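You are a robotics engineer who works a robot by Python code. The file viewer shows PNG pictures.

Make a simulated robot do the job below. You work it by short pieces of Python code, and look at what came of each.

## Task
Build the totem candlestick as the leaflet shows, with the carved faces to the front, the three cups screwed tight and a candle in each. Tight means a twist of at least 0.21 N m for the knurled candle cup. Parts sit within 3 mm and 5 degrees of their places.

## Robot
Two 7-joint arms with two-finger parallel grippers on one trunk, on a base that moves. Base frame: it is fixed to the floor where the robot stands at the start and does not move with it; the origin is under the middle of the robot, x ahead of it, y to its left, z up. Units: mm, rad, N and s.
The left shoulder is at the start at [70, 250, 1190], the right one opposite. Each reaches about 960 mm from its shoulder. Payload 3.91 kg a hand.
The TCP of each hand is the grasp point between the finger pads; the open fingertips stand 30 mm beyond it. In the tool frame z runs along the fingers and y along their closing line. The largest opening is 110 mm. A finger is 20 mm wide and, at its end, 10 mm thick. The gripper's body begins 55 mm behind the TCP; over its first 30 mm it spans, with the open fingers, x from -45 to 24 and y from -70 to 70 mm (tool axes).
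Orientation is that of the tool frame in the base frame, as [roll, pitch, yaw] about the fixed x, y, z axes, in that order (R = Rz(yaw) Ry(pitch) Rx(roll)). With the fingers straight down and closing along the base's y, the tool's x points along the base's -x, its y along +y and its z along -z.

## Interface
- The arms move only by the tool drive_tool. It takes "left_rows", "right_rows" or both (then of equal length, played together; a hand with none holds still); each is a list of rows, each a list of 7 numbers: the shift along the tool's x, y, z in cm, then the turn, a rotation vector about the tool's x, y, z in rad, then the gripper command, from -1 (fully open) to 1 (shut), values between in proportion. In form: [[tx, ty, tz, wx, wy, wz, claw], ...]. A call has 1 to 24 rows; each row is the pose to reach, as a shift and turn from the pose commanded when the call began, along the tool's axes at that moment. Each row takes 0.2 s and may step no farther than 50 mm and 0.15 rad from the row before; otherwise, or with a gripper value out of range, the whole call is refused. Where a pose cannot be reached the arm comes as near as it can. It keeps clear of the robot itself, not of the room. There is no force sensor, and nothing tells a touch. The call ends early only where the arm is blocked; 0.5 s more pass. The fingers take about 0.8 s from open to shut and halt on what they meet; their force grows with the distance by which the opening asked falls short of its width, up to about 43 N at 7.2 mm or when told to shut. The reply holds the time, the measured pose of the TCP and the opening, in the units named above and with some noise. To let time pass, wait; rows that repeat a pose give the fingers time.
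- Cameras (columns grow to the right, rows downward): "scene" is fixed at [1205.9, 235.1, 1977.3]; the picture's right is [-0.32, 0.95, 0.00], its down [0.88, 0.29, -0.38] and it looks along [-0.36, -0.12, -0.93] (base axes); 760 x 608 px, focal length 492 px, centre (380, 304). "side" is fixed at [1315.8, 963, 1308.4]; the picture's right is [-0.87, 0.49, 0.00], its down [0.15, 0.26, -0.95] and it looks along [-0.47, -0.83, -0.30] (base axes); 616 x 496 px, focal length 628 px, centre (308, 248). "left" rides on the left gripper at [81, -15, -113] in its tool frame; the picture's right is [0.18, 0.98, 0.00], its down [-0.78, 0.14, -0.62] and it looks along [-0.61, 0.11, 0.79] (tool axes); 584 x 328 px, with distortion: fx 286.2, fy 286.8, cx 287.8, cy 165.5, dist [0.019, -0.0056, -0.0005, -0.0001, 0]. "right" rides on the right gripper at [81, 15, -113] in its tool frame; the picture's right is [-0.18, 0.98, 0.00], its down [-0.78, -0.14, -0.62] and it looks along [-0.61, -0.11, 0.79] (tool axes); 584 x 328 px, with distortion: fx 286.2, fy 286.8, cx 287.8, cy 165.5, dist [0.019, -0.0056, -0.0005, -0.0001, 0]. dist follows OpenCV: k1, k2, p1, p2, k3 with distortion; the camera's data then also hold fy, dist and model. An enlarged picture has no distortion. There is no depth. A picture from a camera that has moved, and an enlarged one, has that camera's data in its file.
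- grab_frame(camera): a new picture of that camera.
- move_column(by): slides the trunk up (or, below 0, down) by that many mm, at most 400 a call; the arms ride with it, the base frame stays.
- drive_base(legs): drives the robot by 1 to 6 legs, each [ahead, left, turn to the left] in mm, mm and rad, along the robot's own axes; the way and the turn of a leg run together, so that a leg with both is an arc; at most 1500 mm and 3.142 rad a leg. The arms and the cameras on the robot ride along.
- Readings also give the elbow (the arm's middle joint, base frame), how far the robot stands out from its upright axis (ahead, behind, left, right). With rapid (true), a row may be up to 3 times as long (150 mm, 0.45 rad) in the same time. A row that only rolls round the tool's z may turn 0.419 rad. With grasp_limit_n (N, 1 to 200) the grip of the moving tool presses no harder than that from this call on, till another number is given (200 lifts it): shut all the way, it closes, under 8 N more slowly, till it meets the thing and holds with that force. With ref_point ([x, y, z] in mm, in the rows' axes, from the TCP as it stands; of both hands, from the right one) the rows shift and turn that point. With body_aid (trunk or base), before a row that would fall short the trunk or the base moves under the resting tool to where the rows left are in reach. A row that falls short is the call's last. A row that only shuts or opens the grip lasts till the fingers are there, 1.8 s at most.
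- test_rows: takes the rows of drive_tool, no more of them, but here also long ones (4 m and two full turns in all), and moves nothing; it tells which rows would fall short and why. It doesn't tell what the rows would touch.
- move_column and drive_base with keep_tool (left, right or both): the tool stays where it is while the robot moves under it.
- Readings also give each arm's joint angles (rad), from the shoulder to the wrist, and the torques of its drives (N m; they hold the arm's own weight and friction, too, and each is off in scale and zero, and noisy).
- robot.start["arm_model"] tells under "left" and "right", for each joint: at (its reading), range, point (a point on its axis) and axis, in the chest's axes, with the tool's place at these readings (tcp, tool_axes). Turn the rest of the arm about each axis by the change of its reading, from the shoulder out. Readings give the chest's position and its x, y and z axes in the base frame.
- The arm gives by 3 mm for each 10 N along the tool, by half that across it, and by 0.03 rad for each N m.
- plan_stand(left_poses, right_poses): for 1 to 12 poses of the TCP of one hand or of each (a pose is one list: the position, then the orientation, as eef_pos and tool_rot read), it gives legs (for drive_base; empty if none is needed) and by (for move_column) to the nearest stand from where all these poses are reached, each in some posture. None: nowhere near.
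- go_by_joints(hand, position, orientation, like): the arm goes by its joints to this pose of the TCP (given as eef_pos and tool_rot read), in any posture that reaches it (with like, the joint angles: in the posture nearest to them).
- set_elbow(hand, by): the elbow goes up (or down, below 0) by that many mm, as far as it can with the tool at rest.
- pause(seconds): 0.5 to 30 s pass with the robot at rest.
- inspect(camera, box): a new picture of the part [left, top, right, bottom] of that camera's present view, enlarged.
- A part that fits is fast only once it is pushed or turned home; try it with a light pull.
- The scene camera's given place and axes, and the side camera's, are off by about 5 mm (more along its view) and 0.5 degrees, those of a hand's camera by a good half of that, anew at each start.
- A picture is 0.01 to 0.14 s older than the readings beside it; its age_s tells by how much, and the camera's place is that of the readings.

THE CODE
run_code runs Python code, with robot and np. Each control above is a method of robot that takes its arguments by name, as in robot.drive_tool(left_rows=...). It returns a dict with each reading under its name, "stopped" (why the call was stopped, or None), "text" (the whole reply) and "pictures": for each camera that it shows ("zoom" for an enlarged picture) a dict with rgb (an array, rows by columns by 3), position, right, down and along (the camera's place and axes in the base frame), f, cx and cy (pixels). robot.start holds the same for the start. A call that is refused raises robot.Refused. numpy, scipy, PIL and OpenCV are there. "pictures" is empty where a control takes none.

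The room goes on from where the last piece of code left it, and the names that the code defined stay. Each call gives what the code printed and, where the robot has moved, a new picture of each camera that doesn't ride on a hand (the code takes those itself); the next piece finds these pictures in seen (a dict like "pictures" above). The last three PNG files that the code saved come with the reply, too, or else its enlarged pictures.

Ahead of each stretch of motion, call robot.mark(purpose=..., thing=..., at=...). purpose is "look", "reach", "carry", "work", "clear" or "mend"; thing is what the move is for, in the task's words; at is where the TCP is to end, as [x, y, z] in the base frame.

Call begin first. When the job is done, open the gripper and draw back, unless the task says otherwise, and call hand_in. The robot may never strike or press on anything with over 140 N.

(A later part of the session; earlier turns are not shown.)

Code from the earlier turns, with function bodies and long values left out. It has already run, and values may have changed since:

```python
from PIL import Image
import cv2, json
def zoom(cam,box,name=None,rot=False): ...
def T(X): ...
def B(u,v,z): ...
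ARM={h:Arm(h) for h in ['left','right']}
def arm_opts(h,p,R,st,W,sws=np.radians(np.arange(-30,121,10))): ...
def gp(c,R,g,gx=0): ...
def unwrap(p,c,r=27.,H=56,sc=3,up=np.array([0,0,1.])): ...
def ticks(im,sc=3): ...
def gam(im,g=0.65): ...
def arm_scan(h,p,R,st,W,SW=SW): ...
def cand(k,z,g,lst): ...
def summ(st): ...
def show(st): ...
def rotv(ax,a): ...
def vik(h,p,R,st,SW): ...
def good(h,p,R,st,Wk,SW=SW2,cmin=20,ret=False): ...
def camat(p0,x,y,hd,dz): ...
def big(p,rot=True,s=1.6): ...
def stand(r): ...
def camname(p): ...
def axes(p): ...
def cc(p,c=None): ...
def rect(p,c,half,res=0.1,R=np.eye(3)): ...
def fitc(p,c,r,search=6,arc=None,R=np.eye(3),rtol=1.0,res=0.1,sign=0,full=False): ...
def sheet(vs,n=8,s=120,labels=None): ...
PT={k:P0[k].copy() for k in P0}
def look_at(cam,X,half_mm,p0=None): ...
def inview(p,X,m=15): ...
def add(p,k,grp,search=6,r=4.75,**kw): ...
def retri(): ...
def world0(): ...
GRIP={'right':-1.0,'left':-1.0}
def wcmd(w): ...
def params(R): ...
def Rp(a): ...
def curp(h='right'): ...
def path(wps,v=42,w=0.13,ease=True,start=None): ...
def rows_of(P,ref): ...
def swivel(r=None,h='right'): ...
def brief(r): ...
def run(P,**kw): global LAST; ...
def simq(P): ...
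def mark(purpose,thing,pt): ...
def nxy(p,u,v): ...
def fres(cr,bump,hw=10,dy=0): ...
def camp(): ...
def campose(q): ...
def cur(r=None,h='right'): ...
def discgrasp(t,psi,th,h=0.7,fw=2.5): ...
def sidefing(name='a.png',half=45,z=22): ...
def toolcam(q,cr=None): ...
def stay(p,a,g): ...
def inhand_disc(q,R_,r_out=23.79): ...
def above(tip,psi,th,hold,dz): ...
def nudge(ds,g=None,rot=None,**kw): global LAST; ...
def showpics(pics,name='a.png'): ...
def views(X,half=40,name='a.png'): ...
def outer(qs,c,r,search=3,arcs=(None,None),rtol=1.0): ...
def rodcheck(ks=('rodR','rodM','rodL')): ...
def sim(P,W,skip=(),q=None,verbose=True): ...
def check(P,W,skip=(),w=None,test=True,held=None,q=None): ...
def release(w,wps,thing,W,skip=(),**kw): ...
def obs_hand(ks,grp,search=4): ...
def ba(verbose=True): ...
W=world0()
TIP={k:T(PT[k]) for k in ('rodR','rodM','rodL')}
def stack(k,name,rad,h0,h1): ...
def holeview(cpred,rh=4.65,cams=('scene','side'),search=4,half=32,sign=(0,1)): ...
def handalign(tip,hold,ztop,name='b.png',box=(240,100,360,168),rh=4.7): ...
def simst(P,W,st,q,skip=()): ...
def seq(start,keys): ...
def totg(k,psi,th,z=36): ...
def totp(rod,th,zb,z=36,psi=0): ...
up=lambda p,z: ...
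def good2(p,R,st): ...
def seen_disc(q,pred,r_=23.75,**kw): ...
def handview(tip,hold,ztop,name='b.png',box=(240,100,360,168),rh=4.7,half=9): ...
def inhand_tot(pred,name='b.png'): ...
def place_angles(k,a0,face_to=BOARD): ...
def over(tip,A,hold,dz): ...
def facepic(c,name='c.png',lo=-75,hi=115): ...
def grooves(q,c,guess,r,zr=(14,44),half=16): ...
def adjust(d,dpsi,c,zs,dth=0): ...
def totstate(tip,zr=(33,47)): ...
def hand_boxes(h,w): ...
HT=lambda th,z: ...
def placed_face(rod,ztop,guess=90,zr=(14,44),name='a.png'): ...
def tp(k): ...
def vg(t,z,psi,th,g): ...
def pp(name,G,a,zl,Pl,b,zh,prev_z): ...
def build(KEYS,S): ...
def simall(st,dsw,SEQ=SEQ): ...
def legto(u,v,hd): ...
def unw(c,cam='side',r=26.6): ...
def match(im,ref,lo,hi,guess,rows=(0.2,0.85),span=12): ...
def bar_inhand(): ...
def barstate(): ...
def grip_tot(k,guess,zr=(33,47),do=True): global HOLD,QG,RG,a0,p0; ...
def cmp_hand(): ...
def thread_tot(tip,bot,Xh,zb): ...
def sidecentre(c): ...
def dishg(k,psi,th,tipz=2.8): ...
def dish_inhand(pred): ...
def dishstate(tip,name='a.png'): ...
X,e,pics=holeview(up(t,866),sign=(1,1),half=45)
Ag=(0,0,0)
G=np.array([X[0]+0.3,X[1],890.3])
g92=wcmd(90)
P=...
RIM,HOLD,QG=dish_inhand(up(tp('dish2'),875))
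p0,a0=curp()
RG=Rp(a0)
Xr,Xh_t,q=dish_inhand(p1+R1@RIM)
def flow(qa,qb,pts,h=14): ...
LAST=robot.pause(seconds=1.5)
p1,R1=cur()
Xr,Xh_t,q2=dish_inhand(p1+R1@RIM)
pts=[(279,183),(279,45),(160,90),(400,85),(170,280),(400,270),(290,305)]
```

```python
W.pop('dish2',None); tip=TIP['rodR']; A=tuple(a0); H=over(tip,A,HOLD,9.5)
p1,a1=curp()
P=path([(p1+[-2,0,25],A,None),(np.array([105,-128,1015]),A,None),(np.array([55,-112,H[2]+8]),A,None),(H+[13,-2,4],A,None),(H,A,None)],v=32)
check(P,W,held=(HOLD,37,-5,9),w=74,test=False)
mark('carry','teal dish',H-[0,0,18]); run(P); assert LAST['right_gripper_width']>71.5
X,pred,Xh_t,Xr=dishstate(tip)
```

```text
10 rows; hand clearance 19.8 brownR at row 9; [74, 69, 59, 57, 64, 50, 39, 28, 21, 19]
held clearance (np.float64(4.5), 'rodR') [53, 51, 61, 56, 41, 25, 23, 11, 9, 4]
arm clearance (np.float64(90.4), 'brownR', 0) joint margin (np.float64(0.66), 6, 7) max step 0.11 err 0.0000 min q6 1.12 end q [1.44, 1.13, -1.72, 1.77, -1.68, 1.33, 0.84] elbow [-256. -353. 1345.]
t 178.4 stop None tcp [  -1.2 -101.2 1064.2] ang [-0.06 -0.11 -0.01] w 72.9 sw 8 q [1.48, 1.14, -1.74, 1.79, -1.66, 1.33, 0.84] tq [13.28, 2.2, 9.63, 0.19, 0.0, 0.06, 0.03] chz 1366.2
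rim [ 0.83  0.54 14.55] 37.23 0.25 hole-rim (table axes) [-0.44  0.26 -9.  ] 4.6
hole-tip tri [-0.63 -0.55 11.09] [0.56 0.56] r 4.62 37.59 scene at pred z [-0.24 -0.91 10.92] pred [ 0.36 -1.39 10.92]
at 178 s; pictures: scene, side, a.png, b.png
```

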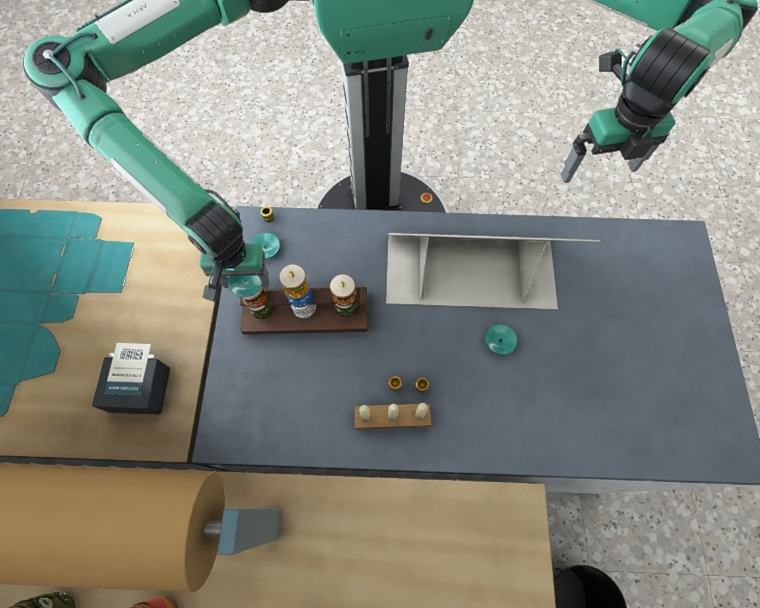

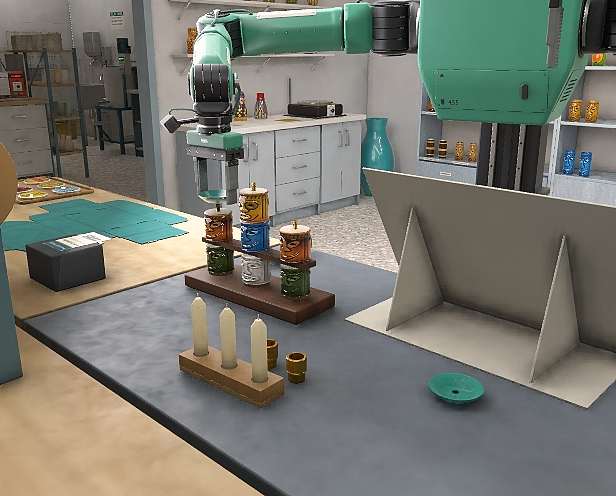

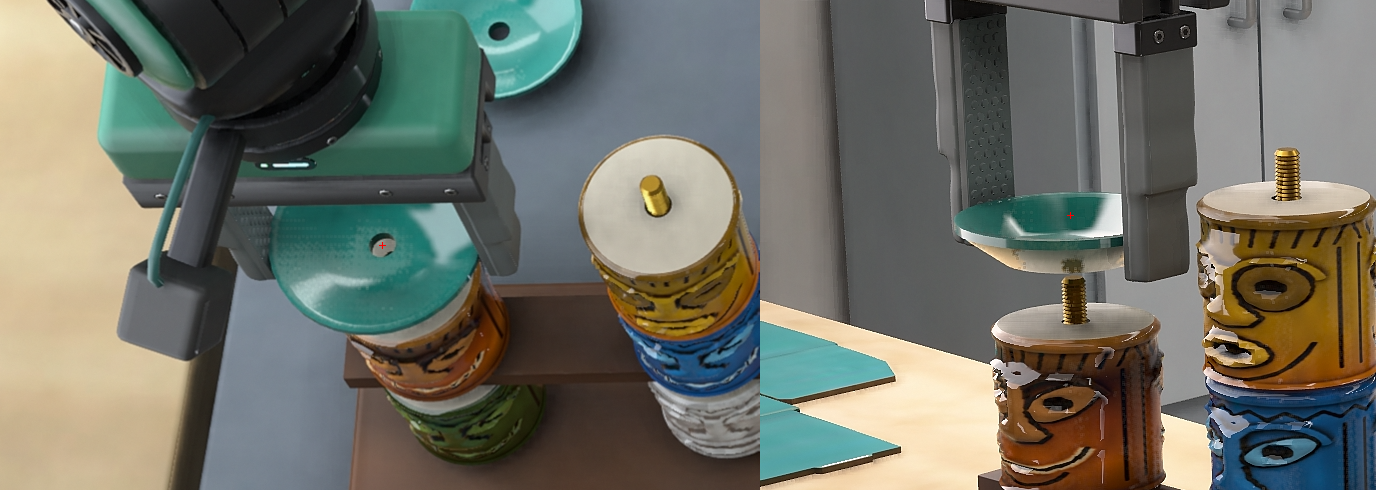

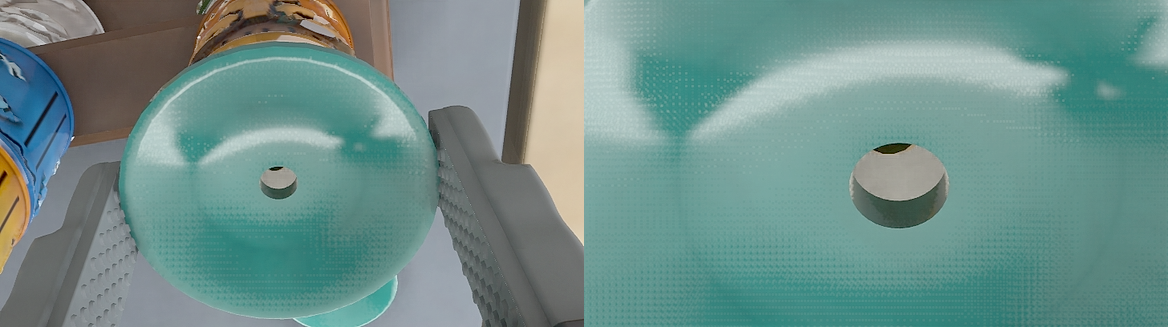

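```python
def seat_dish(tip,d,h):
    """h: hole top above the rod tip now"""
    nudge([[d[0],d[1],-z] for z in (h-8,h-5,h-2,h+2)])
    p1,R1=cur(); Xr,Xh_t,q=dish_inhand(p1+R1@RIM); fl=flow(QG,q,[(160,90),(400,85),(170,280)]); print(fl)
    q2=zoom('right',[240,100,340,156]); Image.fromarray(np.hstack([gam(q['rgb'])[:327],gam(q2['rgb'])[:327]])).save('b.png')
    return Xr
Xr2=seat_dish(tip,(0.35,0.7),11.0); views(tip,45,'a.png')
```

```text
t 179.4 stop None tcp [-6.0000e-01 -1.0040e+02  1.0519e+03] ang [-0.06 -0.24  0.03] w 72.9 sw 8 q [1.46, 1.13, -1.75, 1.78, -1.68, 1.31, 0.84] tq [13.73, 3.01, 9.39, 0.71, -0.28, -0.18, 0.09] chz 1366.2
rim [ 1.18  0.47 14.1 ] 37.36 0.22 hole-rim (table axes) [-0.69 -0.02 -9.  ] 4.34
[(np.float64(0.25), np.float64(0.0), 0.93), (np.float64(-3.0), np.float64(6.0), 0.78), (np.float64(-0.25), np.float64(0.25), 0.39)]
at 179 s; pictures: scene, side, b.png, a.png
```

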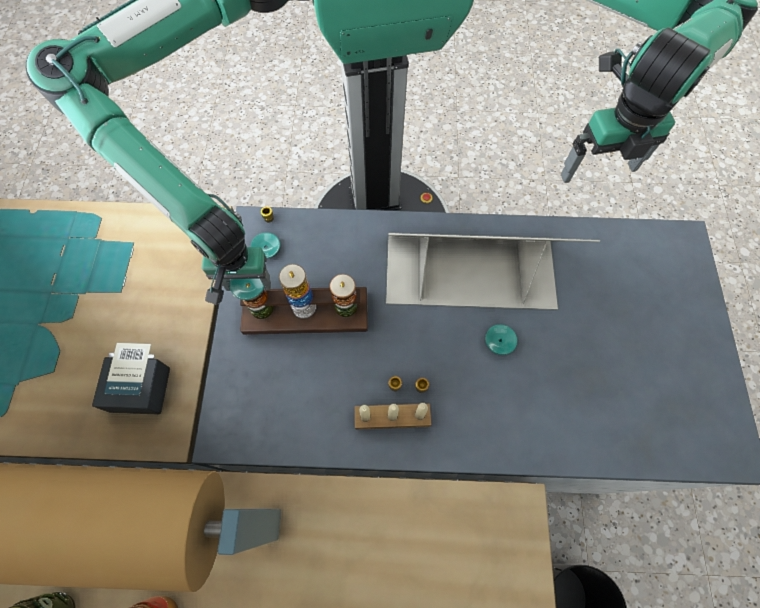

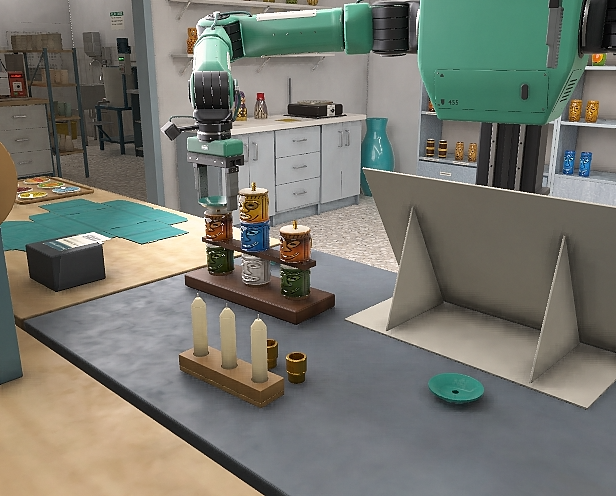

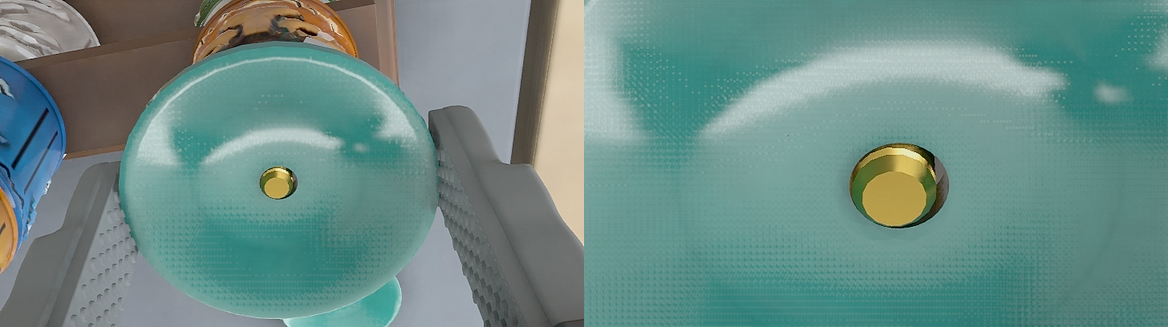

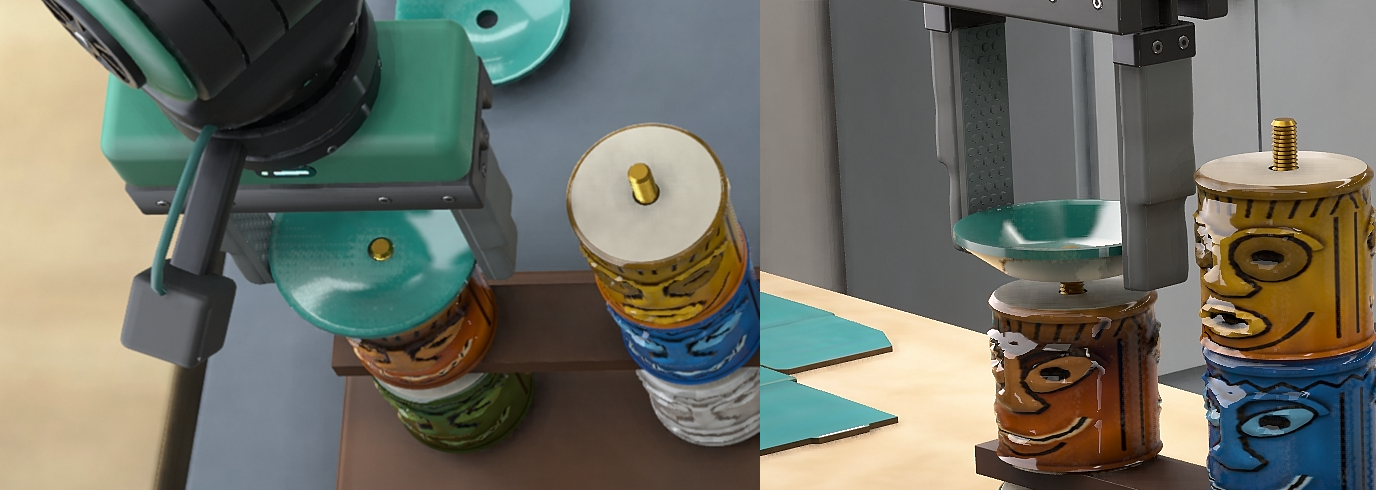

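```python
nudge([[0,0.4,-4.5],[0,0.5,-7.3]])
p1,R1=cur(); Xr,Xh_t,q=dish_inhand(p1+R1@RIM); q2=zoom('right',[240,100,340,156]); Image.fromarray(np.hstack([gam(q['rgb'])[:327],gam(q2['rgb'])[:327]])).save('b.png'); views(tip,45,'a.png')
stack('rodR','dishR',37.5,126,140)
t=tp('dish1'); qs=look_at('scene',B(*t),45); f=fitc(cc(qs),B(t[0],t[1],875),37,2,rtol=1.2); print(t,T(f['X']),f['r'])
p0,a0=curp()
for psi in (0,15,30):
    Ag=(psi,0,0); G=np.array([t[0],t[1],890.8]); g92=wcmd(90)
    wps=[(p0+[-22,0,14],a0,g92),(np.array([-100,-105,1052]),(psi/2,0,0),g92),(G+[14,0,105],Ag,g92),(G+[0,0,25],Ag,g92),(G,Ag,g92)]
    g0=GRIP['right']; GRIP['right']=wcmd(88); P=path(wps); GRIP['right']=g0
    q=check(P,W,skip=('dish1',))
```

```text
t 180.1 stop None tcp [  -1.4 -100.8 1044.9] ang [-0.1  -0.13  0.02] w 72.9 sw 9 q [1.45, 1.13, -1.75, 1.78, -1.69, 1.3, 0.84] tq [13.54, 3.9, 9.36, 0.91, -0.2, -0.19, 0.07] chz 1366.2
rim [ 1.03  0.4  14.44] 37.26 0.2 hole-rim (table axes) [-0.64  0.33 -9.  ] 4.3
[-183.71619012 -109.85635413  865.97605584] [-183.7219023  -109.87489467  875.        ] 37.00717001181499
9 rows; hand clearance 7.3 dishR at row 0; [7, 24, 53, 85, 93, 67, 46, 44, 44]
arm clearance (np.float64(108.0), 'dishR', 8) joint margin (np.float64(0.31), 4, 4) max step 0.12 err 0.0000 min q6 0.97 end q [1.15, 1.25, -1.97, 2.06, -2.15, 0.97, 1.2] elbow [-307. -381. 1300.]
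every row is in reach
9 rows; hand clearance 7.3 dishR at row 0; [7, 25, 52, 82, 91, 65, 42, 39, 39]
arm clearance (np.float64(108.0), 'dishR', 8) joint margin (np.float64(0.31), 4, 4) max step 0.12 err 0.0000 min q6 0.96 end q [1.15, 1.24, -1.98, 2.06, -2.15, 0.96, 0.94] elbow [-307. -381. 1301.]
every row is in reach
9 rows; hand clearance 7.5 dishR at row 0; [7, 25, 43, 66, 82, 72, 47, 43, 43]
arm clearance (np.float64(108.0), 'dishR', 8) joint margin (np.float64(0.31), 4, 5) max step 0.12 err 0.0000 min q6 0.96 end q [1.16, 1.24, -1.99, 2.06, -2.15, 0.96, 0.68] elbow [-306. -381. 1302.]
every row is in reach
at 180 s; pictures: scene, side, b.png, a.png
```

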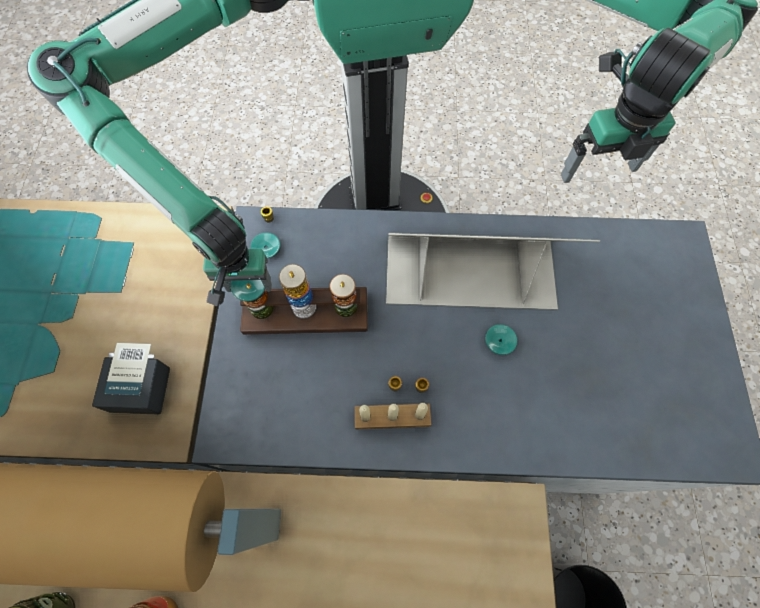

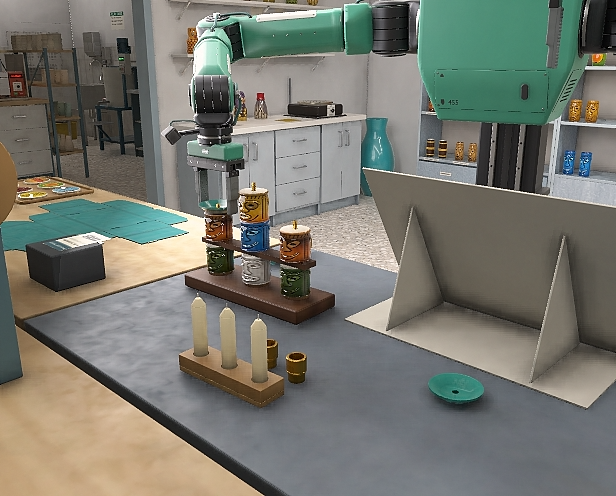

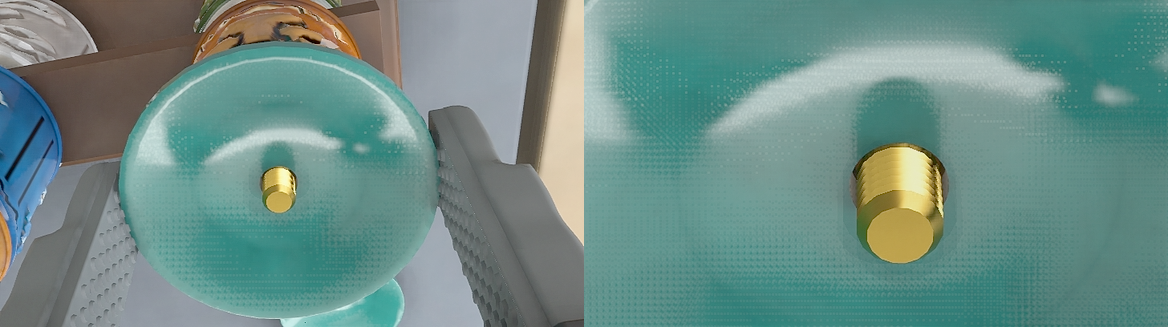

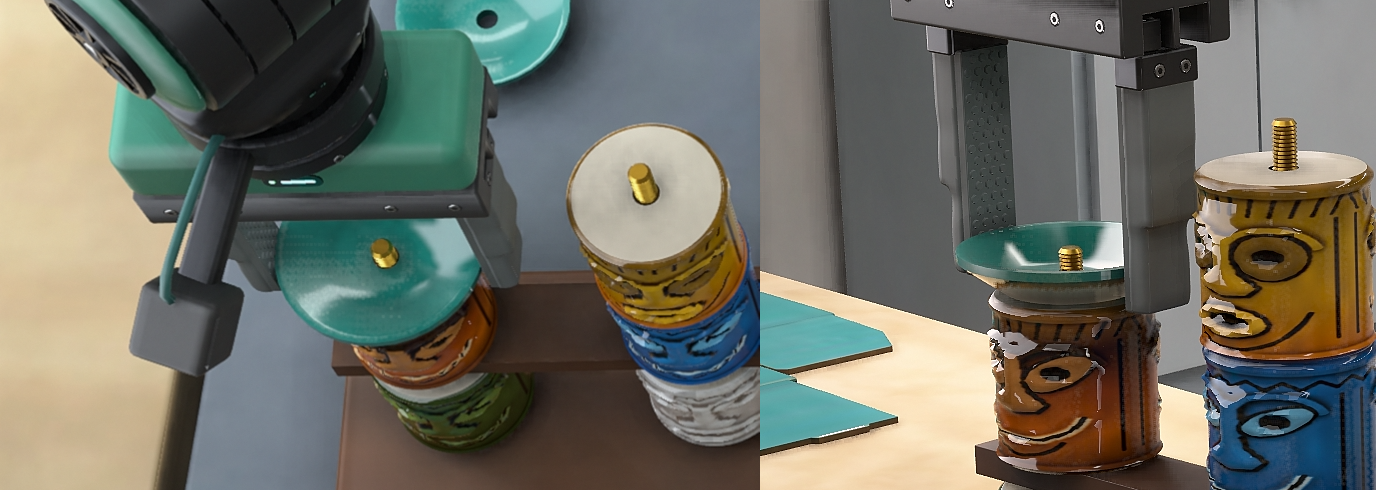

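```python
Ag=(0,0,0); G=np.array([t[0],t[1],891.6]); g92=wcmd(90)
wps=[(p0+[-22,0,16],a0,g92),(np.array([-100,-105,1052]),Ag,g92),(G+[14,0,105],Ag,g92),(G+[0,0,25],Ag,g92),(G,Ag,g92)]
g0=GRIP['right']; GRIP['right']=wcmd(88); P=path(wps); GRIP['right']=g0
mark('clear','teal dish',P[1][0]); run([(p0,Rp(a0),wcmd(88),a0[0])])
mark('reach','teal dish',G); run(P)
Xr,Xh_t,q=dish_inhand(up(tp('dish1'),875)); Image.fromarray(gam(q['rgb'])).save('b.png'); views(TIP['rodR'],45,'a.png')
```

```text
t 180.8 stop None tcp [  -1.1 -100.5 1044.8] ang [-0.09 -0.21  0.04] w 87.8 sw 9 q [1.45, 1.13, -1.75, 1.78, -1.68, 1.3, 0.84] tq [13.28, 2.93, 9.24, 0.25, -0.17, -0.02, 0.09] chz 1366.2
t 183.1 stop None tcp [-183.5 -109.7  889.3] ang [-0.09  0.16  0.04] w 89.6 sw 23 q [1.13, 1.25, -1.95, 2.06, -2.16, 0.97, 1.2] tq [8.47, 8.32, 6.06, 3.33, -0.18, -0.02, 0.1] chz 1366.8
rim [-0.09  0.55 15.48] 36.66 0.05 hole-rim (table axes) [-0.06  0.02 -9.  ] 4.66
at 183 s; pictures: scene, side, b.png, a.png
```

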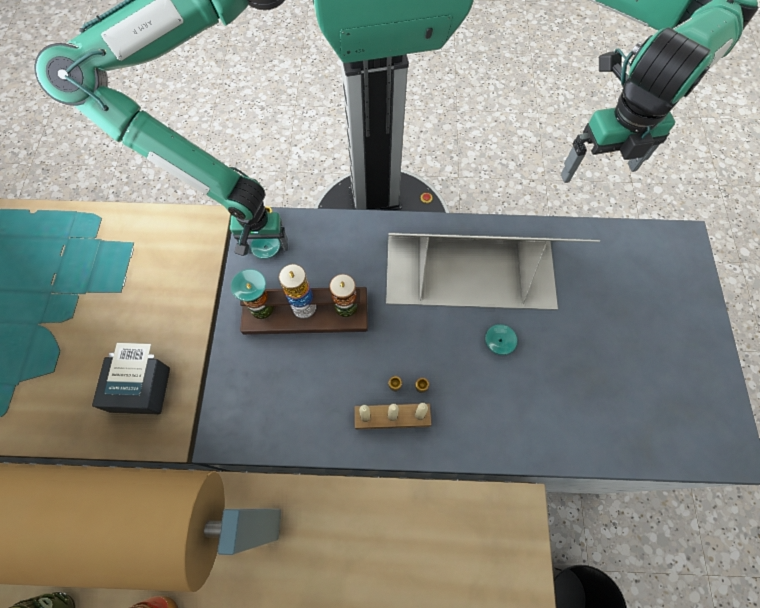

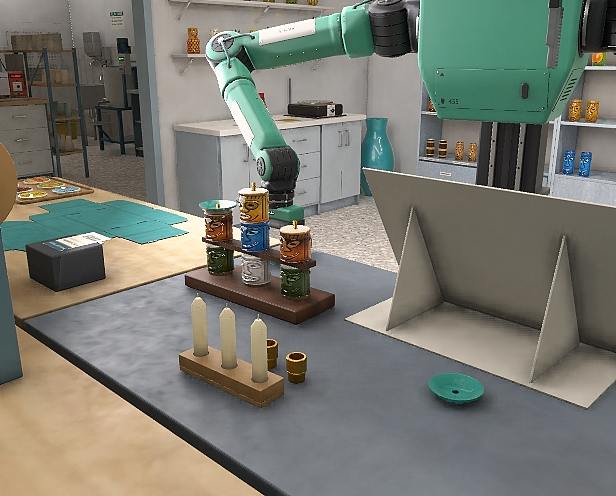

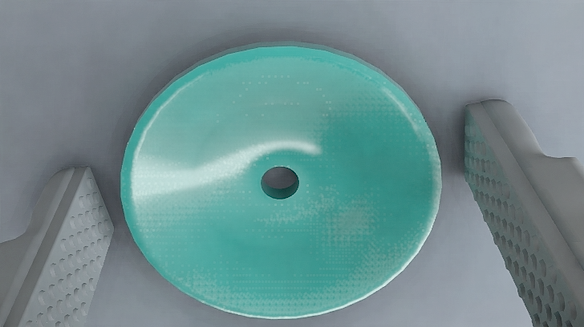

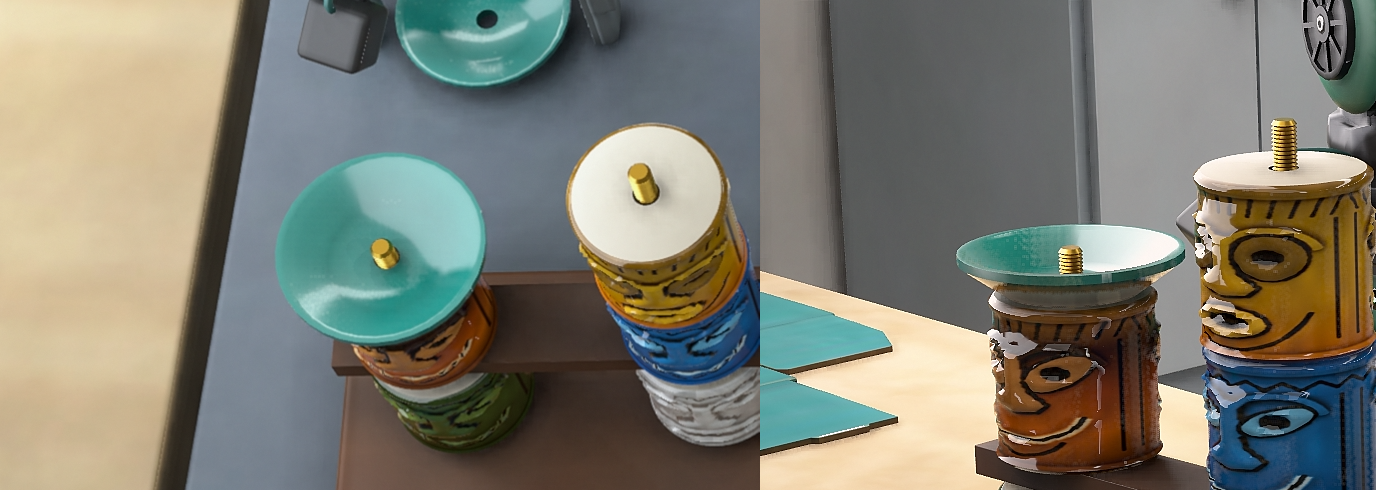

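```python
nudge([[0,0,0]],g=[wcmd(69)],grasp_limit_n=8); assert 71.5<LAST['right_gripper_width']<74.5
RIM,HOLD,QG=dish_inhand(up(tp('dish1'),875)); p0,a0=curp(); RG=Rp(a0)
W.pop('dish1',None); tip=TIP['rodM']; A=tuple(a0); H=over(tip,A,HOLD,9.5)
P=path([(p0+[0,0,25],A,None),(np.array([-150,-85,1020]),A,None),(np.array([-95,-48,H[2]-8]),A,None),(np.array([-50,-24,H[2]+9]),A,None),(H+[-12,-5,4],A,None),(H,A,None)],v=32)
P=[(p0+[0,0,4],RG,GRIP['right'],a0[0])]+P
check(P,W,held=(HOLD,37,-5,9),w=74,test=False)
```

```text
t 184.5 stop None tcp [-183.7 -109.2  889.7] ang [ 0.36 -0.1  -0.01] w 71.3 sw 22 q [1.13, 1.25, -1.95, 2.06, -2.15, 0.97, 1.19] tq [8.37, 9.16, 5.31, 2.9, -0.02, -0.13, 0.05] chz 1366.8
Traceback (most recent call last):
  File "code122", line 2, in <module>
    nudge([[0,0,0]],g=[wcmd(69)],grasp_limit_n=8); assert 71.5<LAST['right_gripper_width']<74.5
                                                          ^^^^^^^^^^^^^^^^^^^^^^^^^^^^^^^^^^^^^
AssertionError
at 185 s; pictures: scene, side
```

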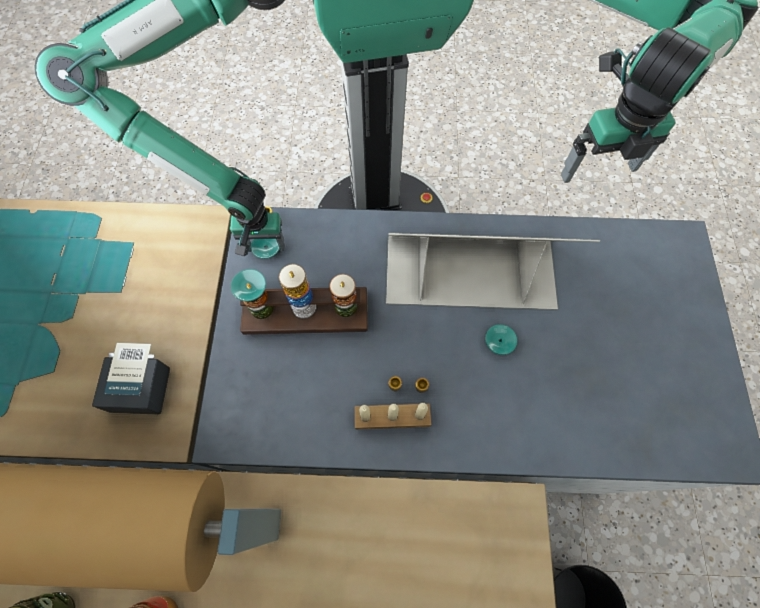

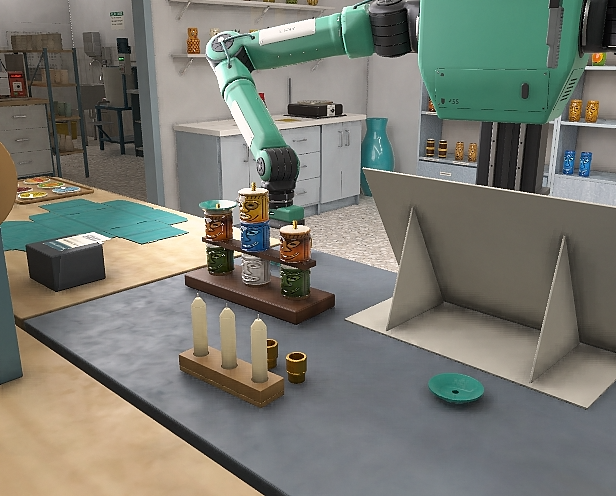

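```python
RIM,HOLD,QG=dish_inhand(up(tp('dish1'),875)); p0,a0=curp(); RG=Rp(a0)
Image.fromarray(np.hstack([gam(q['rgb']),gam(QG['rgb'])])).save('b.png')
qs=look_at('scene',B(*tp('dish1')),45); Image.fromarray(qs['rgb']).save('a.png')
```

```text
rim [-0.15  0.22 15.52] 36.75 0.08 hole-rim (table axes) [-0.06  0.06 -9.  ] 4.66
at 185 s; pictures: b.png, a.png
```

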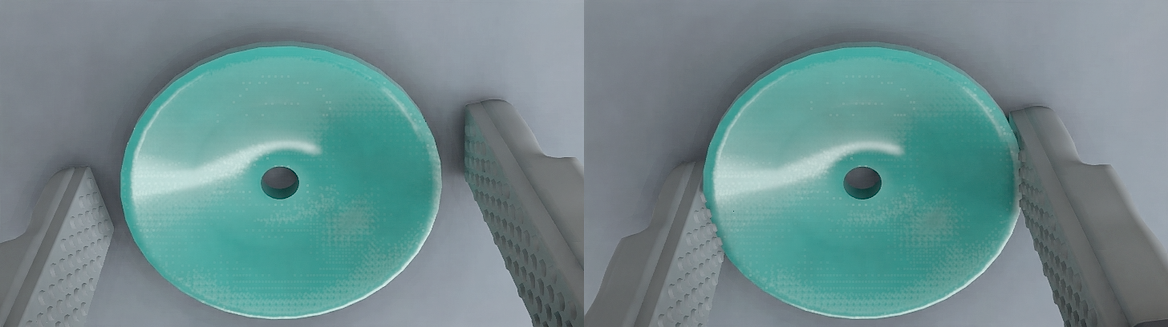

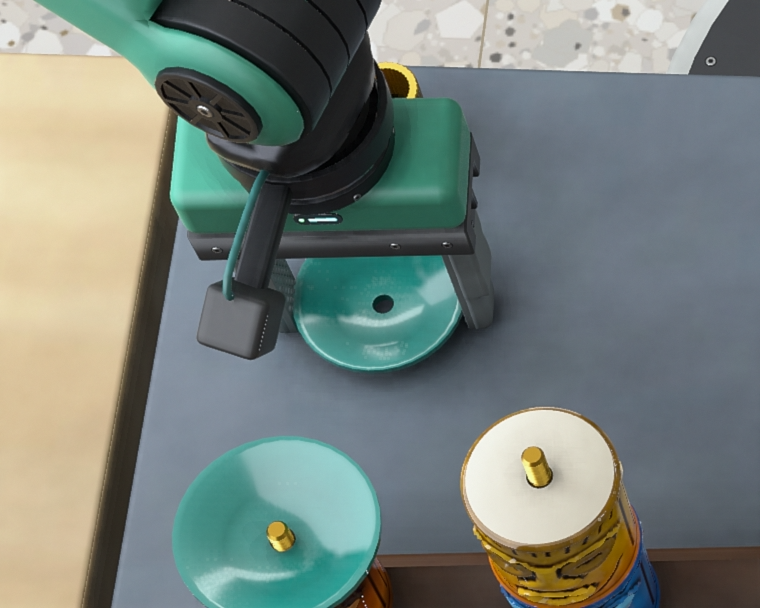

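```python
W.pop('dish1',None); tip=TIP['rodM']; A=tuple(a0); H=over(tip,A,HOLD,9.5)
P=path([(p0+[0,0,25],A,None),(np.array([-150,-85,1020]),A,None),(np.array([-95,-48,H[2]-8]),A,None),(np.array([-50,-24,H[2]+9]),A,None),(H+[-12,-5,4],A,None),(H,A,None)],v=32)
P=[(p0+[0,0,4],RG,GRIP['right'],a0[0])]+P
check(P,W,held=(HOLD,37,-5,9),w=74,test=False)
```

```text
14 rows; hand clearance 20.1 yellowM at row 13; [43, 43, 43, 53, 72, 90, 89, 77, 70, 50, 34, 26, 21, 20]
held clearance (np.float64(4.5), 'rodM') [34, 34, 37, 59, 86, 76, 65, 55, 56, 36, 25, 12, 9, 4]
arm clearance (np.float64(108.5), 'dishR', 0) joint margin (np.float64(0.32), 4, 5) max step 0.09 err 0.0001 min q6 0.98 end q [1.53, 0.96, -1.68, 1.82, -1.62, 1.45, 1.04] elbow [-204. -306. 1357.]
at 185 s; pictures: none, as the robot has not moved
```

```python
mark('carry','teal dish',H-[0,0,18]); run(P); print(LAST['right_gripper_width'])
X,pred,Xh_t,Xr=dishstate(tip)
```

```text
t 187.8 stop None tcp [-1.0000e+00 -3.0000e-01  1.1216e+03] ang [0.39 0.27 0.08] w 71.4 sw 4 q [1.54, 0.97, -1.68, 1.84, -1.63, 1.44, 1.04] tq [14.93, 1.91, 9.52, 0.28, -0.27, -0.22, 0.09] chz 1369.4
71.4
rim [ 0.86  0.16 15.13] 37.12 0.15 hole-rim (table axes) [-0.72 -0.07 -9.  ] 4.63
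hole-tip tri [ 0.06 -0.36 12.74] [0.21 0.21] r 4.62 36.44 scene at pred z [ 0.26 -0.48 12.77] pred [ 1.16 -0.6  12.77]
at 188 s; pictures: scene, side, a.png, b.png
```

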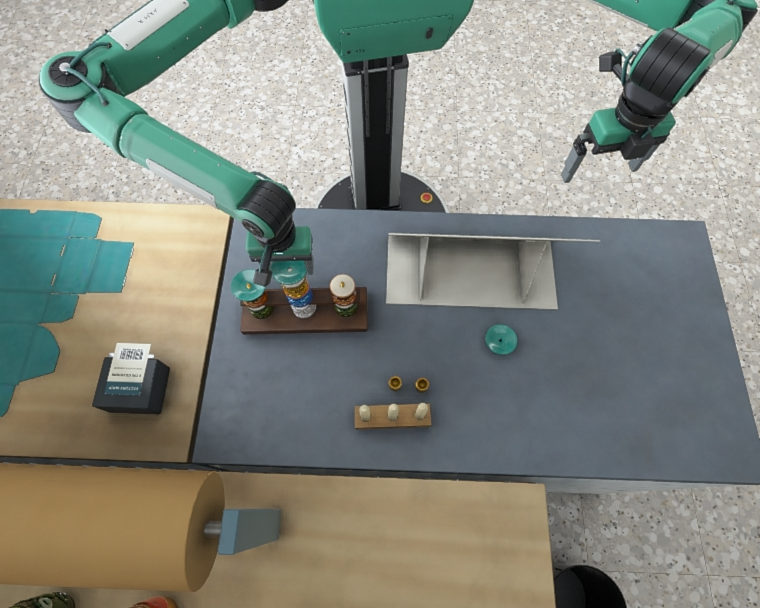

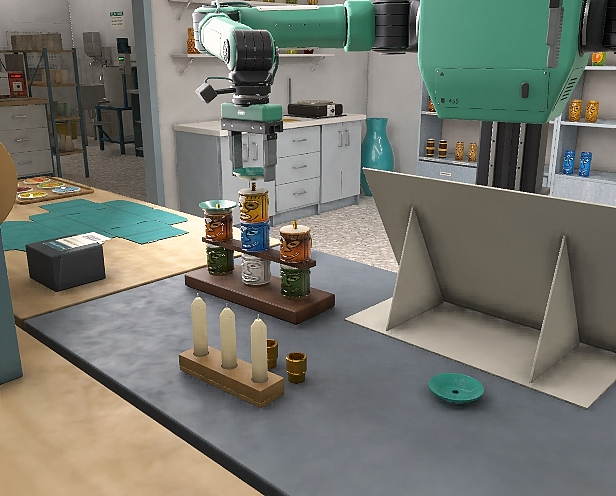

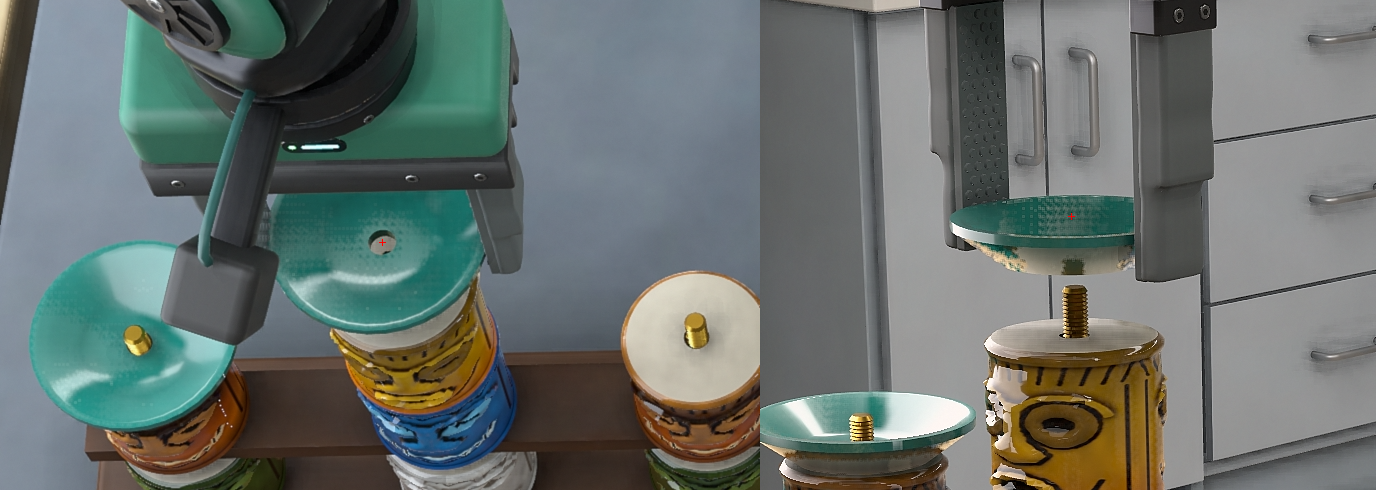

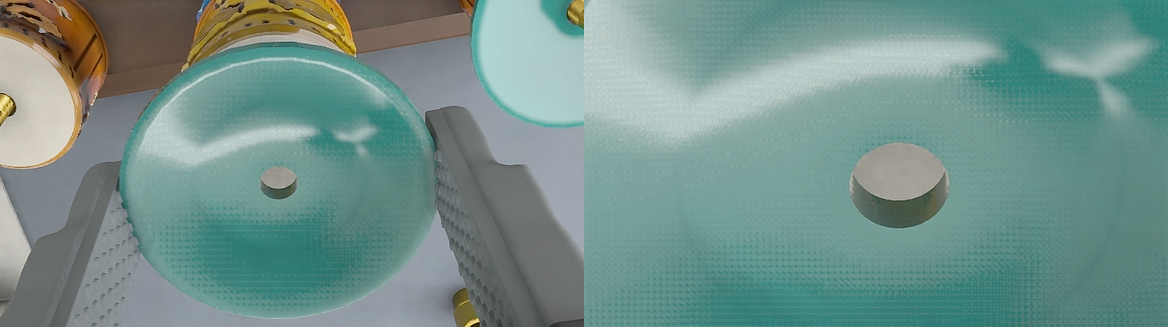

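```python
h=12.7; d=(-0.2,0.6)
nudge([[d[0],d[1],-z] for z in (h-8,h-5,h-2,h+2,h+6,h+8.7)])
p1,R1=cur(); Xr,Xh_t,q=dish_inhand(p1+R1@RIM); q2=zoom('right',[240,100,340,156]); Image.fromarray(np.hstack([gam(q['rgb'])[:327],gam(q2['rgb'])[:327]])).save('b.png'); views(tip,45,'a.png')
stack('rodM','dishM',37.5,181,195)
```

```text
t 189.4 stop None tcp [-3.0000e+00 -8.0000e-01  1.0989e+03] ang [0.39 0.2  0.05] w 71.4 sw 5 q [1.51, 0.96, -1.69, 1.83, -1.66, 1.41, 1.04] tq [15.22, 2.26, 9.38, 0.39, -0.2, -0.22, 0.04] chz 1369.3
rim [ 0.86  0.2  15.08] 37.13 0.17 hole-rim (table axes) [-0.11 -0.19 -9.  ] 4.12
at 189 s; pictures: scene, side, b.png, a.png
```

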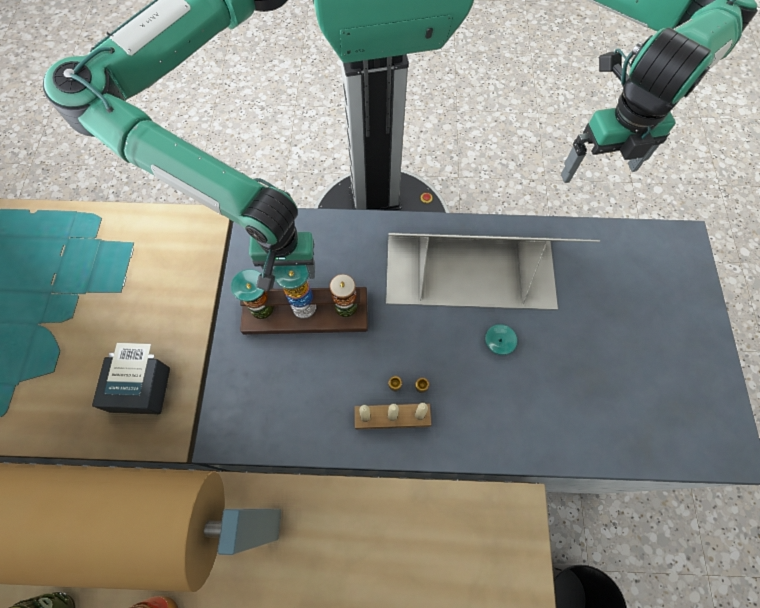

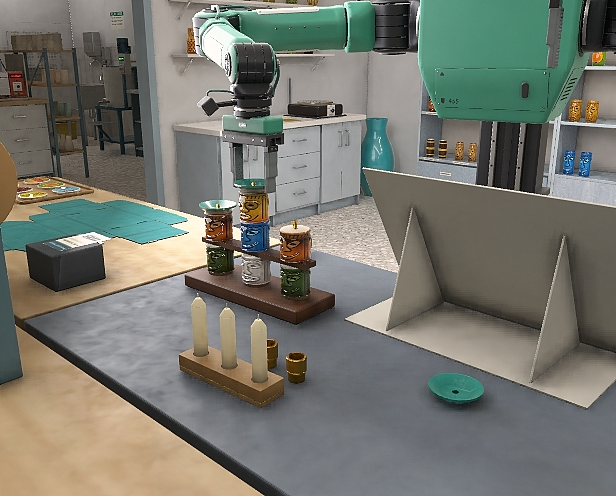

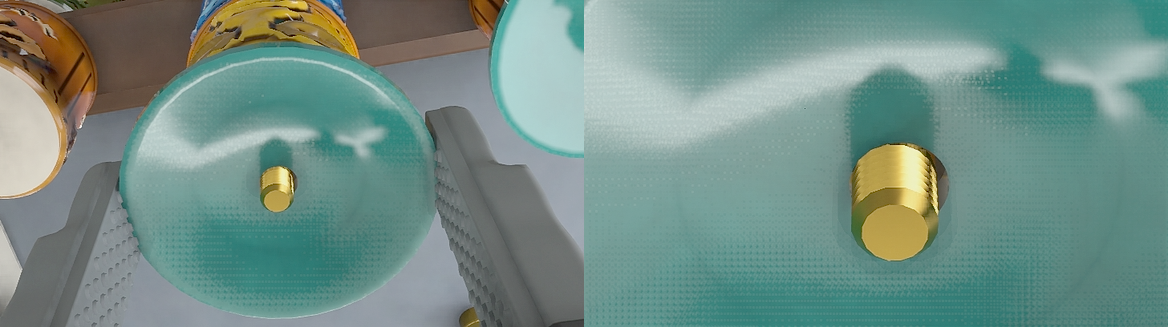

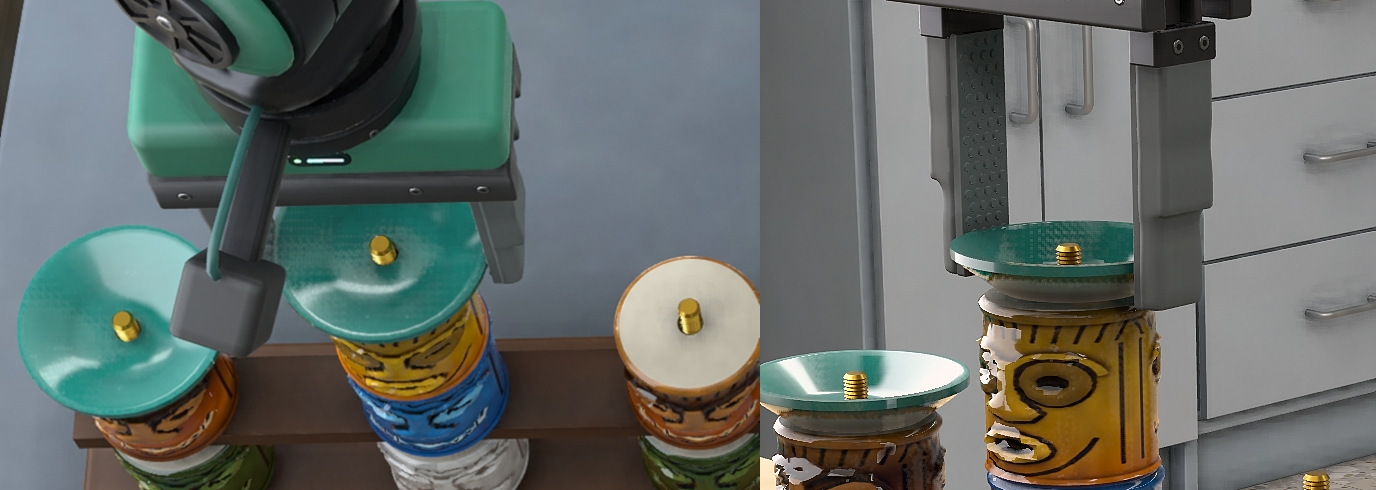

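```python
p0,a0=curp(); st0=stand(LAST); qn=np.array(LAST['right_joint angles']); print(st0, ARM['right'].rng.round(2).tolist())
Wd=dict(W); Wd.pop('lefthand')
Wd['cupM']=('c',TIP['rodM'][0],TIP['rodM'][1],15,1075,1113)
d3=tp('dish3'); c1,c2,c3=tp('cup1'),tp('cup2'),tp('cup3'); k1,k2,k3=tp('can1'),tp('can2'),tp('can3')
tL,tM,tR=TIP['rodL'],TIP['rodM'],TIP['rodR']
S1=(np.array([60,60,1150.]),np.array([20,0,0.]))
V=lambda psi,th=0:(psi,th,0)
keys=[('dish3',[((100,280,1120),V(45)),(up(d3,980),V(60)),(up(d3,890),V(60))]),
('dishL',[(up(d3,950),V(60)),((70,280,1060),V(60)),(up(tL,1068),V(60)),(up(tL,1045),V(60))]),
('cup2',[((40,120,1075),V(60)),(up(c2,980),V(60)),(up(c2,906),V(60))]),
('cupL',[(up(c2,980),V(60)),((60,130,1085),V(60)),(up(tL,1080),V(60)),(up(tL,1066),V(60))]),
('cup3',[(up(tL,1105),V(60)),(up(c3,980),V(60)),(up(c3,906),V(60))]),
('cupM',[(up(c3,980),V(60)),((60,100,1140),V(60)),(up(tM,1135),V(60)),(up(tM,1121),V(60))]),
('cup1',[(up(tM,1160),V(60)),((-150,-70,1120),V(60)),(up(c1,980),V(60)),(up(c1,906),V(60))]),
('cupR',[(up(c1,980),V(60)),((-80,-100,1085),V(60)),(up(tR,1080),V(60)),(up(tR,1066),V(60))]),
('can3',[(up(tR,1120),V(60)),((130,0,1150),V(40,10)),(up(k3,1040),V(20,20)),(up(k3,965),V(20,20))]),
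('canR',[(up(k3,1090),V(20,20)),((100,0,1170),V(20,20)),(up(tR,1160),V(20,20)),(up(tR,1130),V(20,20))]),
]
SQ=seq(S1,keys)
def trial(st,dsw=None,show=True,SQ=SQ):
    q=qn.copy(); q,s=simst(path([(S1[0],S1[1],None)]),Wd,st0,q)
    for f in np.linspace(0,1,6):
        stf=np.array(st0)+(np.array(st)-st0)*f; q,_=simst([stay(S1[0],S1[1],0)],Wd,stf,q)
    if dsw is not None: q=vik('right',S1[0],Rp(S1[1]),st,np.radians([float(dsw)]))[0][0]
    print('stand',st,dsw,q.round(2))
    for n,P in SQ:
        q,s=simst(P,Wd,st,q); print('   ',n,s,q.round(2).tolist())
trial((-597,305,30,1375))
```

```text
(np.float64(-609.0491940204337), np.float64(198.2141500071578), np.float64(10.04866208762647), np.float64(1369.3)) [[-1.15, 2.97], [-0.4, 2.57], [-2.57, 2.57], [0.03, 2.51], [-2.86, 2.86], [-2.01, 2.01], [-3.0, 3.0]]
Traceback (most recent call last):
  File "code127", line 20, in <module>
    SQ=seq(S1,keys)
  File "code46", line 14, in seq
    out.append((name,path([(np.array(p,float),a,None) for p,a in wps],start=s))); s=(np.array(wps[-1][0],float),np.array(list(wps[-1][1])+[0.]))
                     ~~~~^^^^^^^^^^^^^^^^^^^^^^^^^^^^^^^^^^^^^^^^^^^^^^^^^^^^^
  File "code23", line 18, in path
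    K=np.array(K); d=np.diff(K,axis=0); L=np.maximum(np.maximum(np.linalg.norm(d[:,:3],axis=1)/v,np.radians(np.linalg.norm(d[:,3:6],axis=1))/w),1e-3)
ValueError: setting an array element with a sequence. The requested array has an inhomogeneous shape after 1 dimensions. The detected shape was (5,) + inhomogeneous part.
at 189 s; pictures: none, as the robot has not moved
```

```python
V=lambda psi,th=0:(psi,th)
keys=[(n,[(p,a[:2]) for p,a in w]) for n,w in keys]
SQ=seq(S1,keys)
def trial(st,dsw=None,SQ=None):
    SQ=SQ or globals()['SQ']
    q=qn.copy(); q,s=simst(path([(S1[0],S1[1],None)]),Wd,st0,q)
    for f in np.linspace(0,1,6):
        stf=np.array(st0)+(np.array(st)-st0)*f; q,_=simst([stay(S1[0],S1[1],0)],Wd,stf,q)
    if dsw is not None: q=vik('right',S1[0],Rp(S1[1]),st,np.radians([float(dsw)]))[0][0]
    print('stand',st,dsw,q.round(2))
    for n,P in SQ:
        q,s=simst(P,Wd,st,q); print('   ',n,s,q.round(2).tolist())
trial((-597,305,30,1375))
trial((-597,305,30,1375),25)
trial((-597,305,20,1375),25)
```

```text
stand (-597, 305, 30, 1375) None [ 1.58  1.55 -1.68  1.9  -1.6   1.48  0.53]
    dish3 c35stand m0.53/j6 dq0.10 q6 1.12 [1.21, 0.46, -1.77, 1.13, -1.73, 1.12, 0.22]
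    dishL c47stand m0.46/j4 dq0.10 q6 1.15 [1.41, 1.5, -1.81, 2.04, -1.77, 1.23, 0.05]
    cup2 c70cupM m0.50/j4 dq0.13 q6 1.05 [1.22, 0.88, -1.78, 1.16, -1.59, 1.05, -0.22]
    cupL c81cupM m0.44/j4 dq0.13 q6 1.08 [1.46, 1.52, -1.81, 2.06, -1.74, 1.28, 0.05]
    cup3 c80can3 m0.43/j4 dq0.15 q6 1.07 [1.24, 0.76, -1.78, 1.08, -1.58, 1.07, -0.18]
    cupM c99cupM m0.46/j4 dq0.12 q6 1.10 [1.59, 1.77, -1.77, 2.05, -1.66, 1.41, -0.24]
    cup1 c152cup1 m0.01/j3 dq0.13 q6 0.98 [1.73, 2.43, -2.56, 2.19, -2.28, 0.98, -0.48]
    cupR c120cupM m0.08/j3 dq0.14 q6 1.00 [1.62, 1.89, -1.93, 1.89, -1.69, 1.28, -0.5]
    can3 c114cupM m0.56/j6 dq0.11 q6 0.79 [1.37, 0.85, -1.9, 1.18, -1.75, 0.79, 0.65]
    canR c126cupM m0.45/j2 dq0.11 q6 0.83 [1.76, 2.11, -1.86, 2.05, -1.77, 1.17, 0.15]
stand (-597, 305, 30, 1375) 25 [ 2.87  1.27  3.09  1.9  -1.39  1.17  0.5 ]
    dish3 c-37stand m0.00/j1 dq0.52 q6 1.33 ERR [2.97, 2.57, 2.57, 1.77, -2.53, 2.01, -0.04]
    dishL c-28stand m0.00/j1 dq0.23 q6 1.28 ERR [2.97, 1.55, 2.57, 2.12, -1.73, 1.28, 0.05]
    cup2 c19board m0.00/j1 dq0.18 q6 1.34 ERR [2.97, 2.22, 2.57, 1.69, -2.09, 1.83, -0.27]
    cupL c22dishM m0.00/j1 dq0.20 q6 1.26 ERR [2.97, 1.49, 2.57, 2.15, -1.67, 1.27, 0.05]
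    cup3 c11stand m0.00/j1 dq0.24 q6 1.25 ERR [2.97, 2.35, 2.57, 1.73, -2.15, 1.98, -0.22]
    cupM c11stand m0.00/j1 dq0.33 q6 0.66 ERR [2.94, 0.93, 2.57, 2.05, -1.15, 0.66, -0.38]
    cup1 c152cup1 m0.00/j1 dq0.20 q6 -0.51 ERR [2.03, 1.16, 2.44, 2.19, -0.58, -0.5, -1.25]
    cupR c120cupM m0.00/j1 dq0.21 q6 -0.51 ERR [2.88, 0.98, 2.37, 1.89, -0.96, 0.5, -0.75]
    can3 c123can3 m0.00/j1 dq0.35 q6 0.46 ERR [1.68, 0.01, 2.57, 1.18, 1.34, 0.52, -1.02]
    canR c145can3 m0.01/j3 dq0.12 q6 0.50 [2.56, 0.57, 2.13, 2.05, 1.41, 0.5, -2.22]
stand (-597, 305, 20, 1375) 25 [ 2.24  1.11 -2.53  1.79 -1.36  1.18  0.5 ]
    dish3 c34stand m0.05/j3 dq0.10 q6 0.93 [1.4, 0.09, -2.25, 0.89, -1.23, 0.93, 0.05]
    dishL c48stand m0.00/j3 dq0.12 q6 0.94 [2.02, 1.05, -2.57, 1.94, -1.56, 0.94, 0.08]
    cup2 c82can2 m0.02/j3 dq0.15 q6 0.89 [1.45, 0.51, -2.29, 0.95, -1.15, 0.89, -0.37]
    cupL c102can2 m0.00/j3 dq0.14 q6 0.91 [2.08, 1.07, -2.57, 1.96, -1.54, 0.99, 0.06]
    cup3 c80can3 m0.01/j3 dq0.17 q6 0.94 [1.42, 0.39, -2.26, 0.84, -1.13, 0.94, -0.35]
    cupM c100can3 m0.00/j3 dq0.16 q6 0.95 [2.31, 1.4, -2.57, 1.96, -1.57, 1.29, -0.2]
    cup1 c164cup1 m0.00/j2 dq0.18 q6 1.35 ERR [2.18, 2.57, -2.57, 2.2, -2.38, 1.41, -0.74]
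    cupR c120cupM m0.00/j2 dq0.20 q6 1.30 ERR [2.27, 1.61, -2.57, 1.83, -1.68, 1.3, -0.46]
    can3 c123can3 m0.04/j3 dq0.12 q6 0.61 [1.56, 0.46, -2.37, 0.97, -1.25, 0.61, 0.49]
    canR c145can3 m0.00/j3 dq0.19 q6 0.63 [2.5, 1.97, -2.42, 2.01, -1.9, 1.4, 0.16]
at 189 s; pictures: none, as the robot has not moved
```

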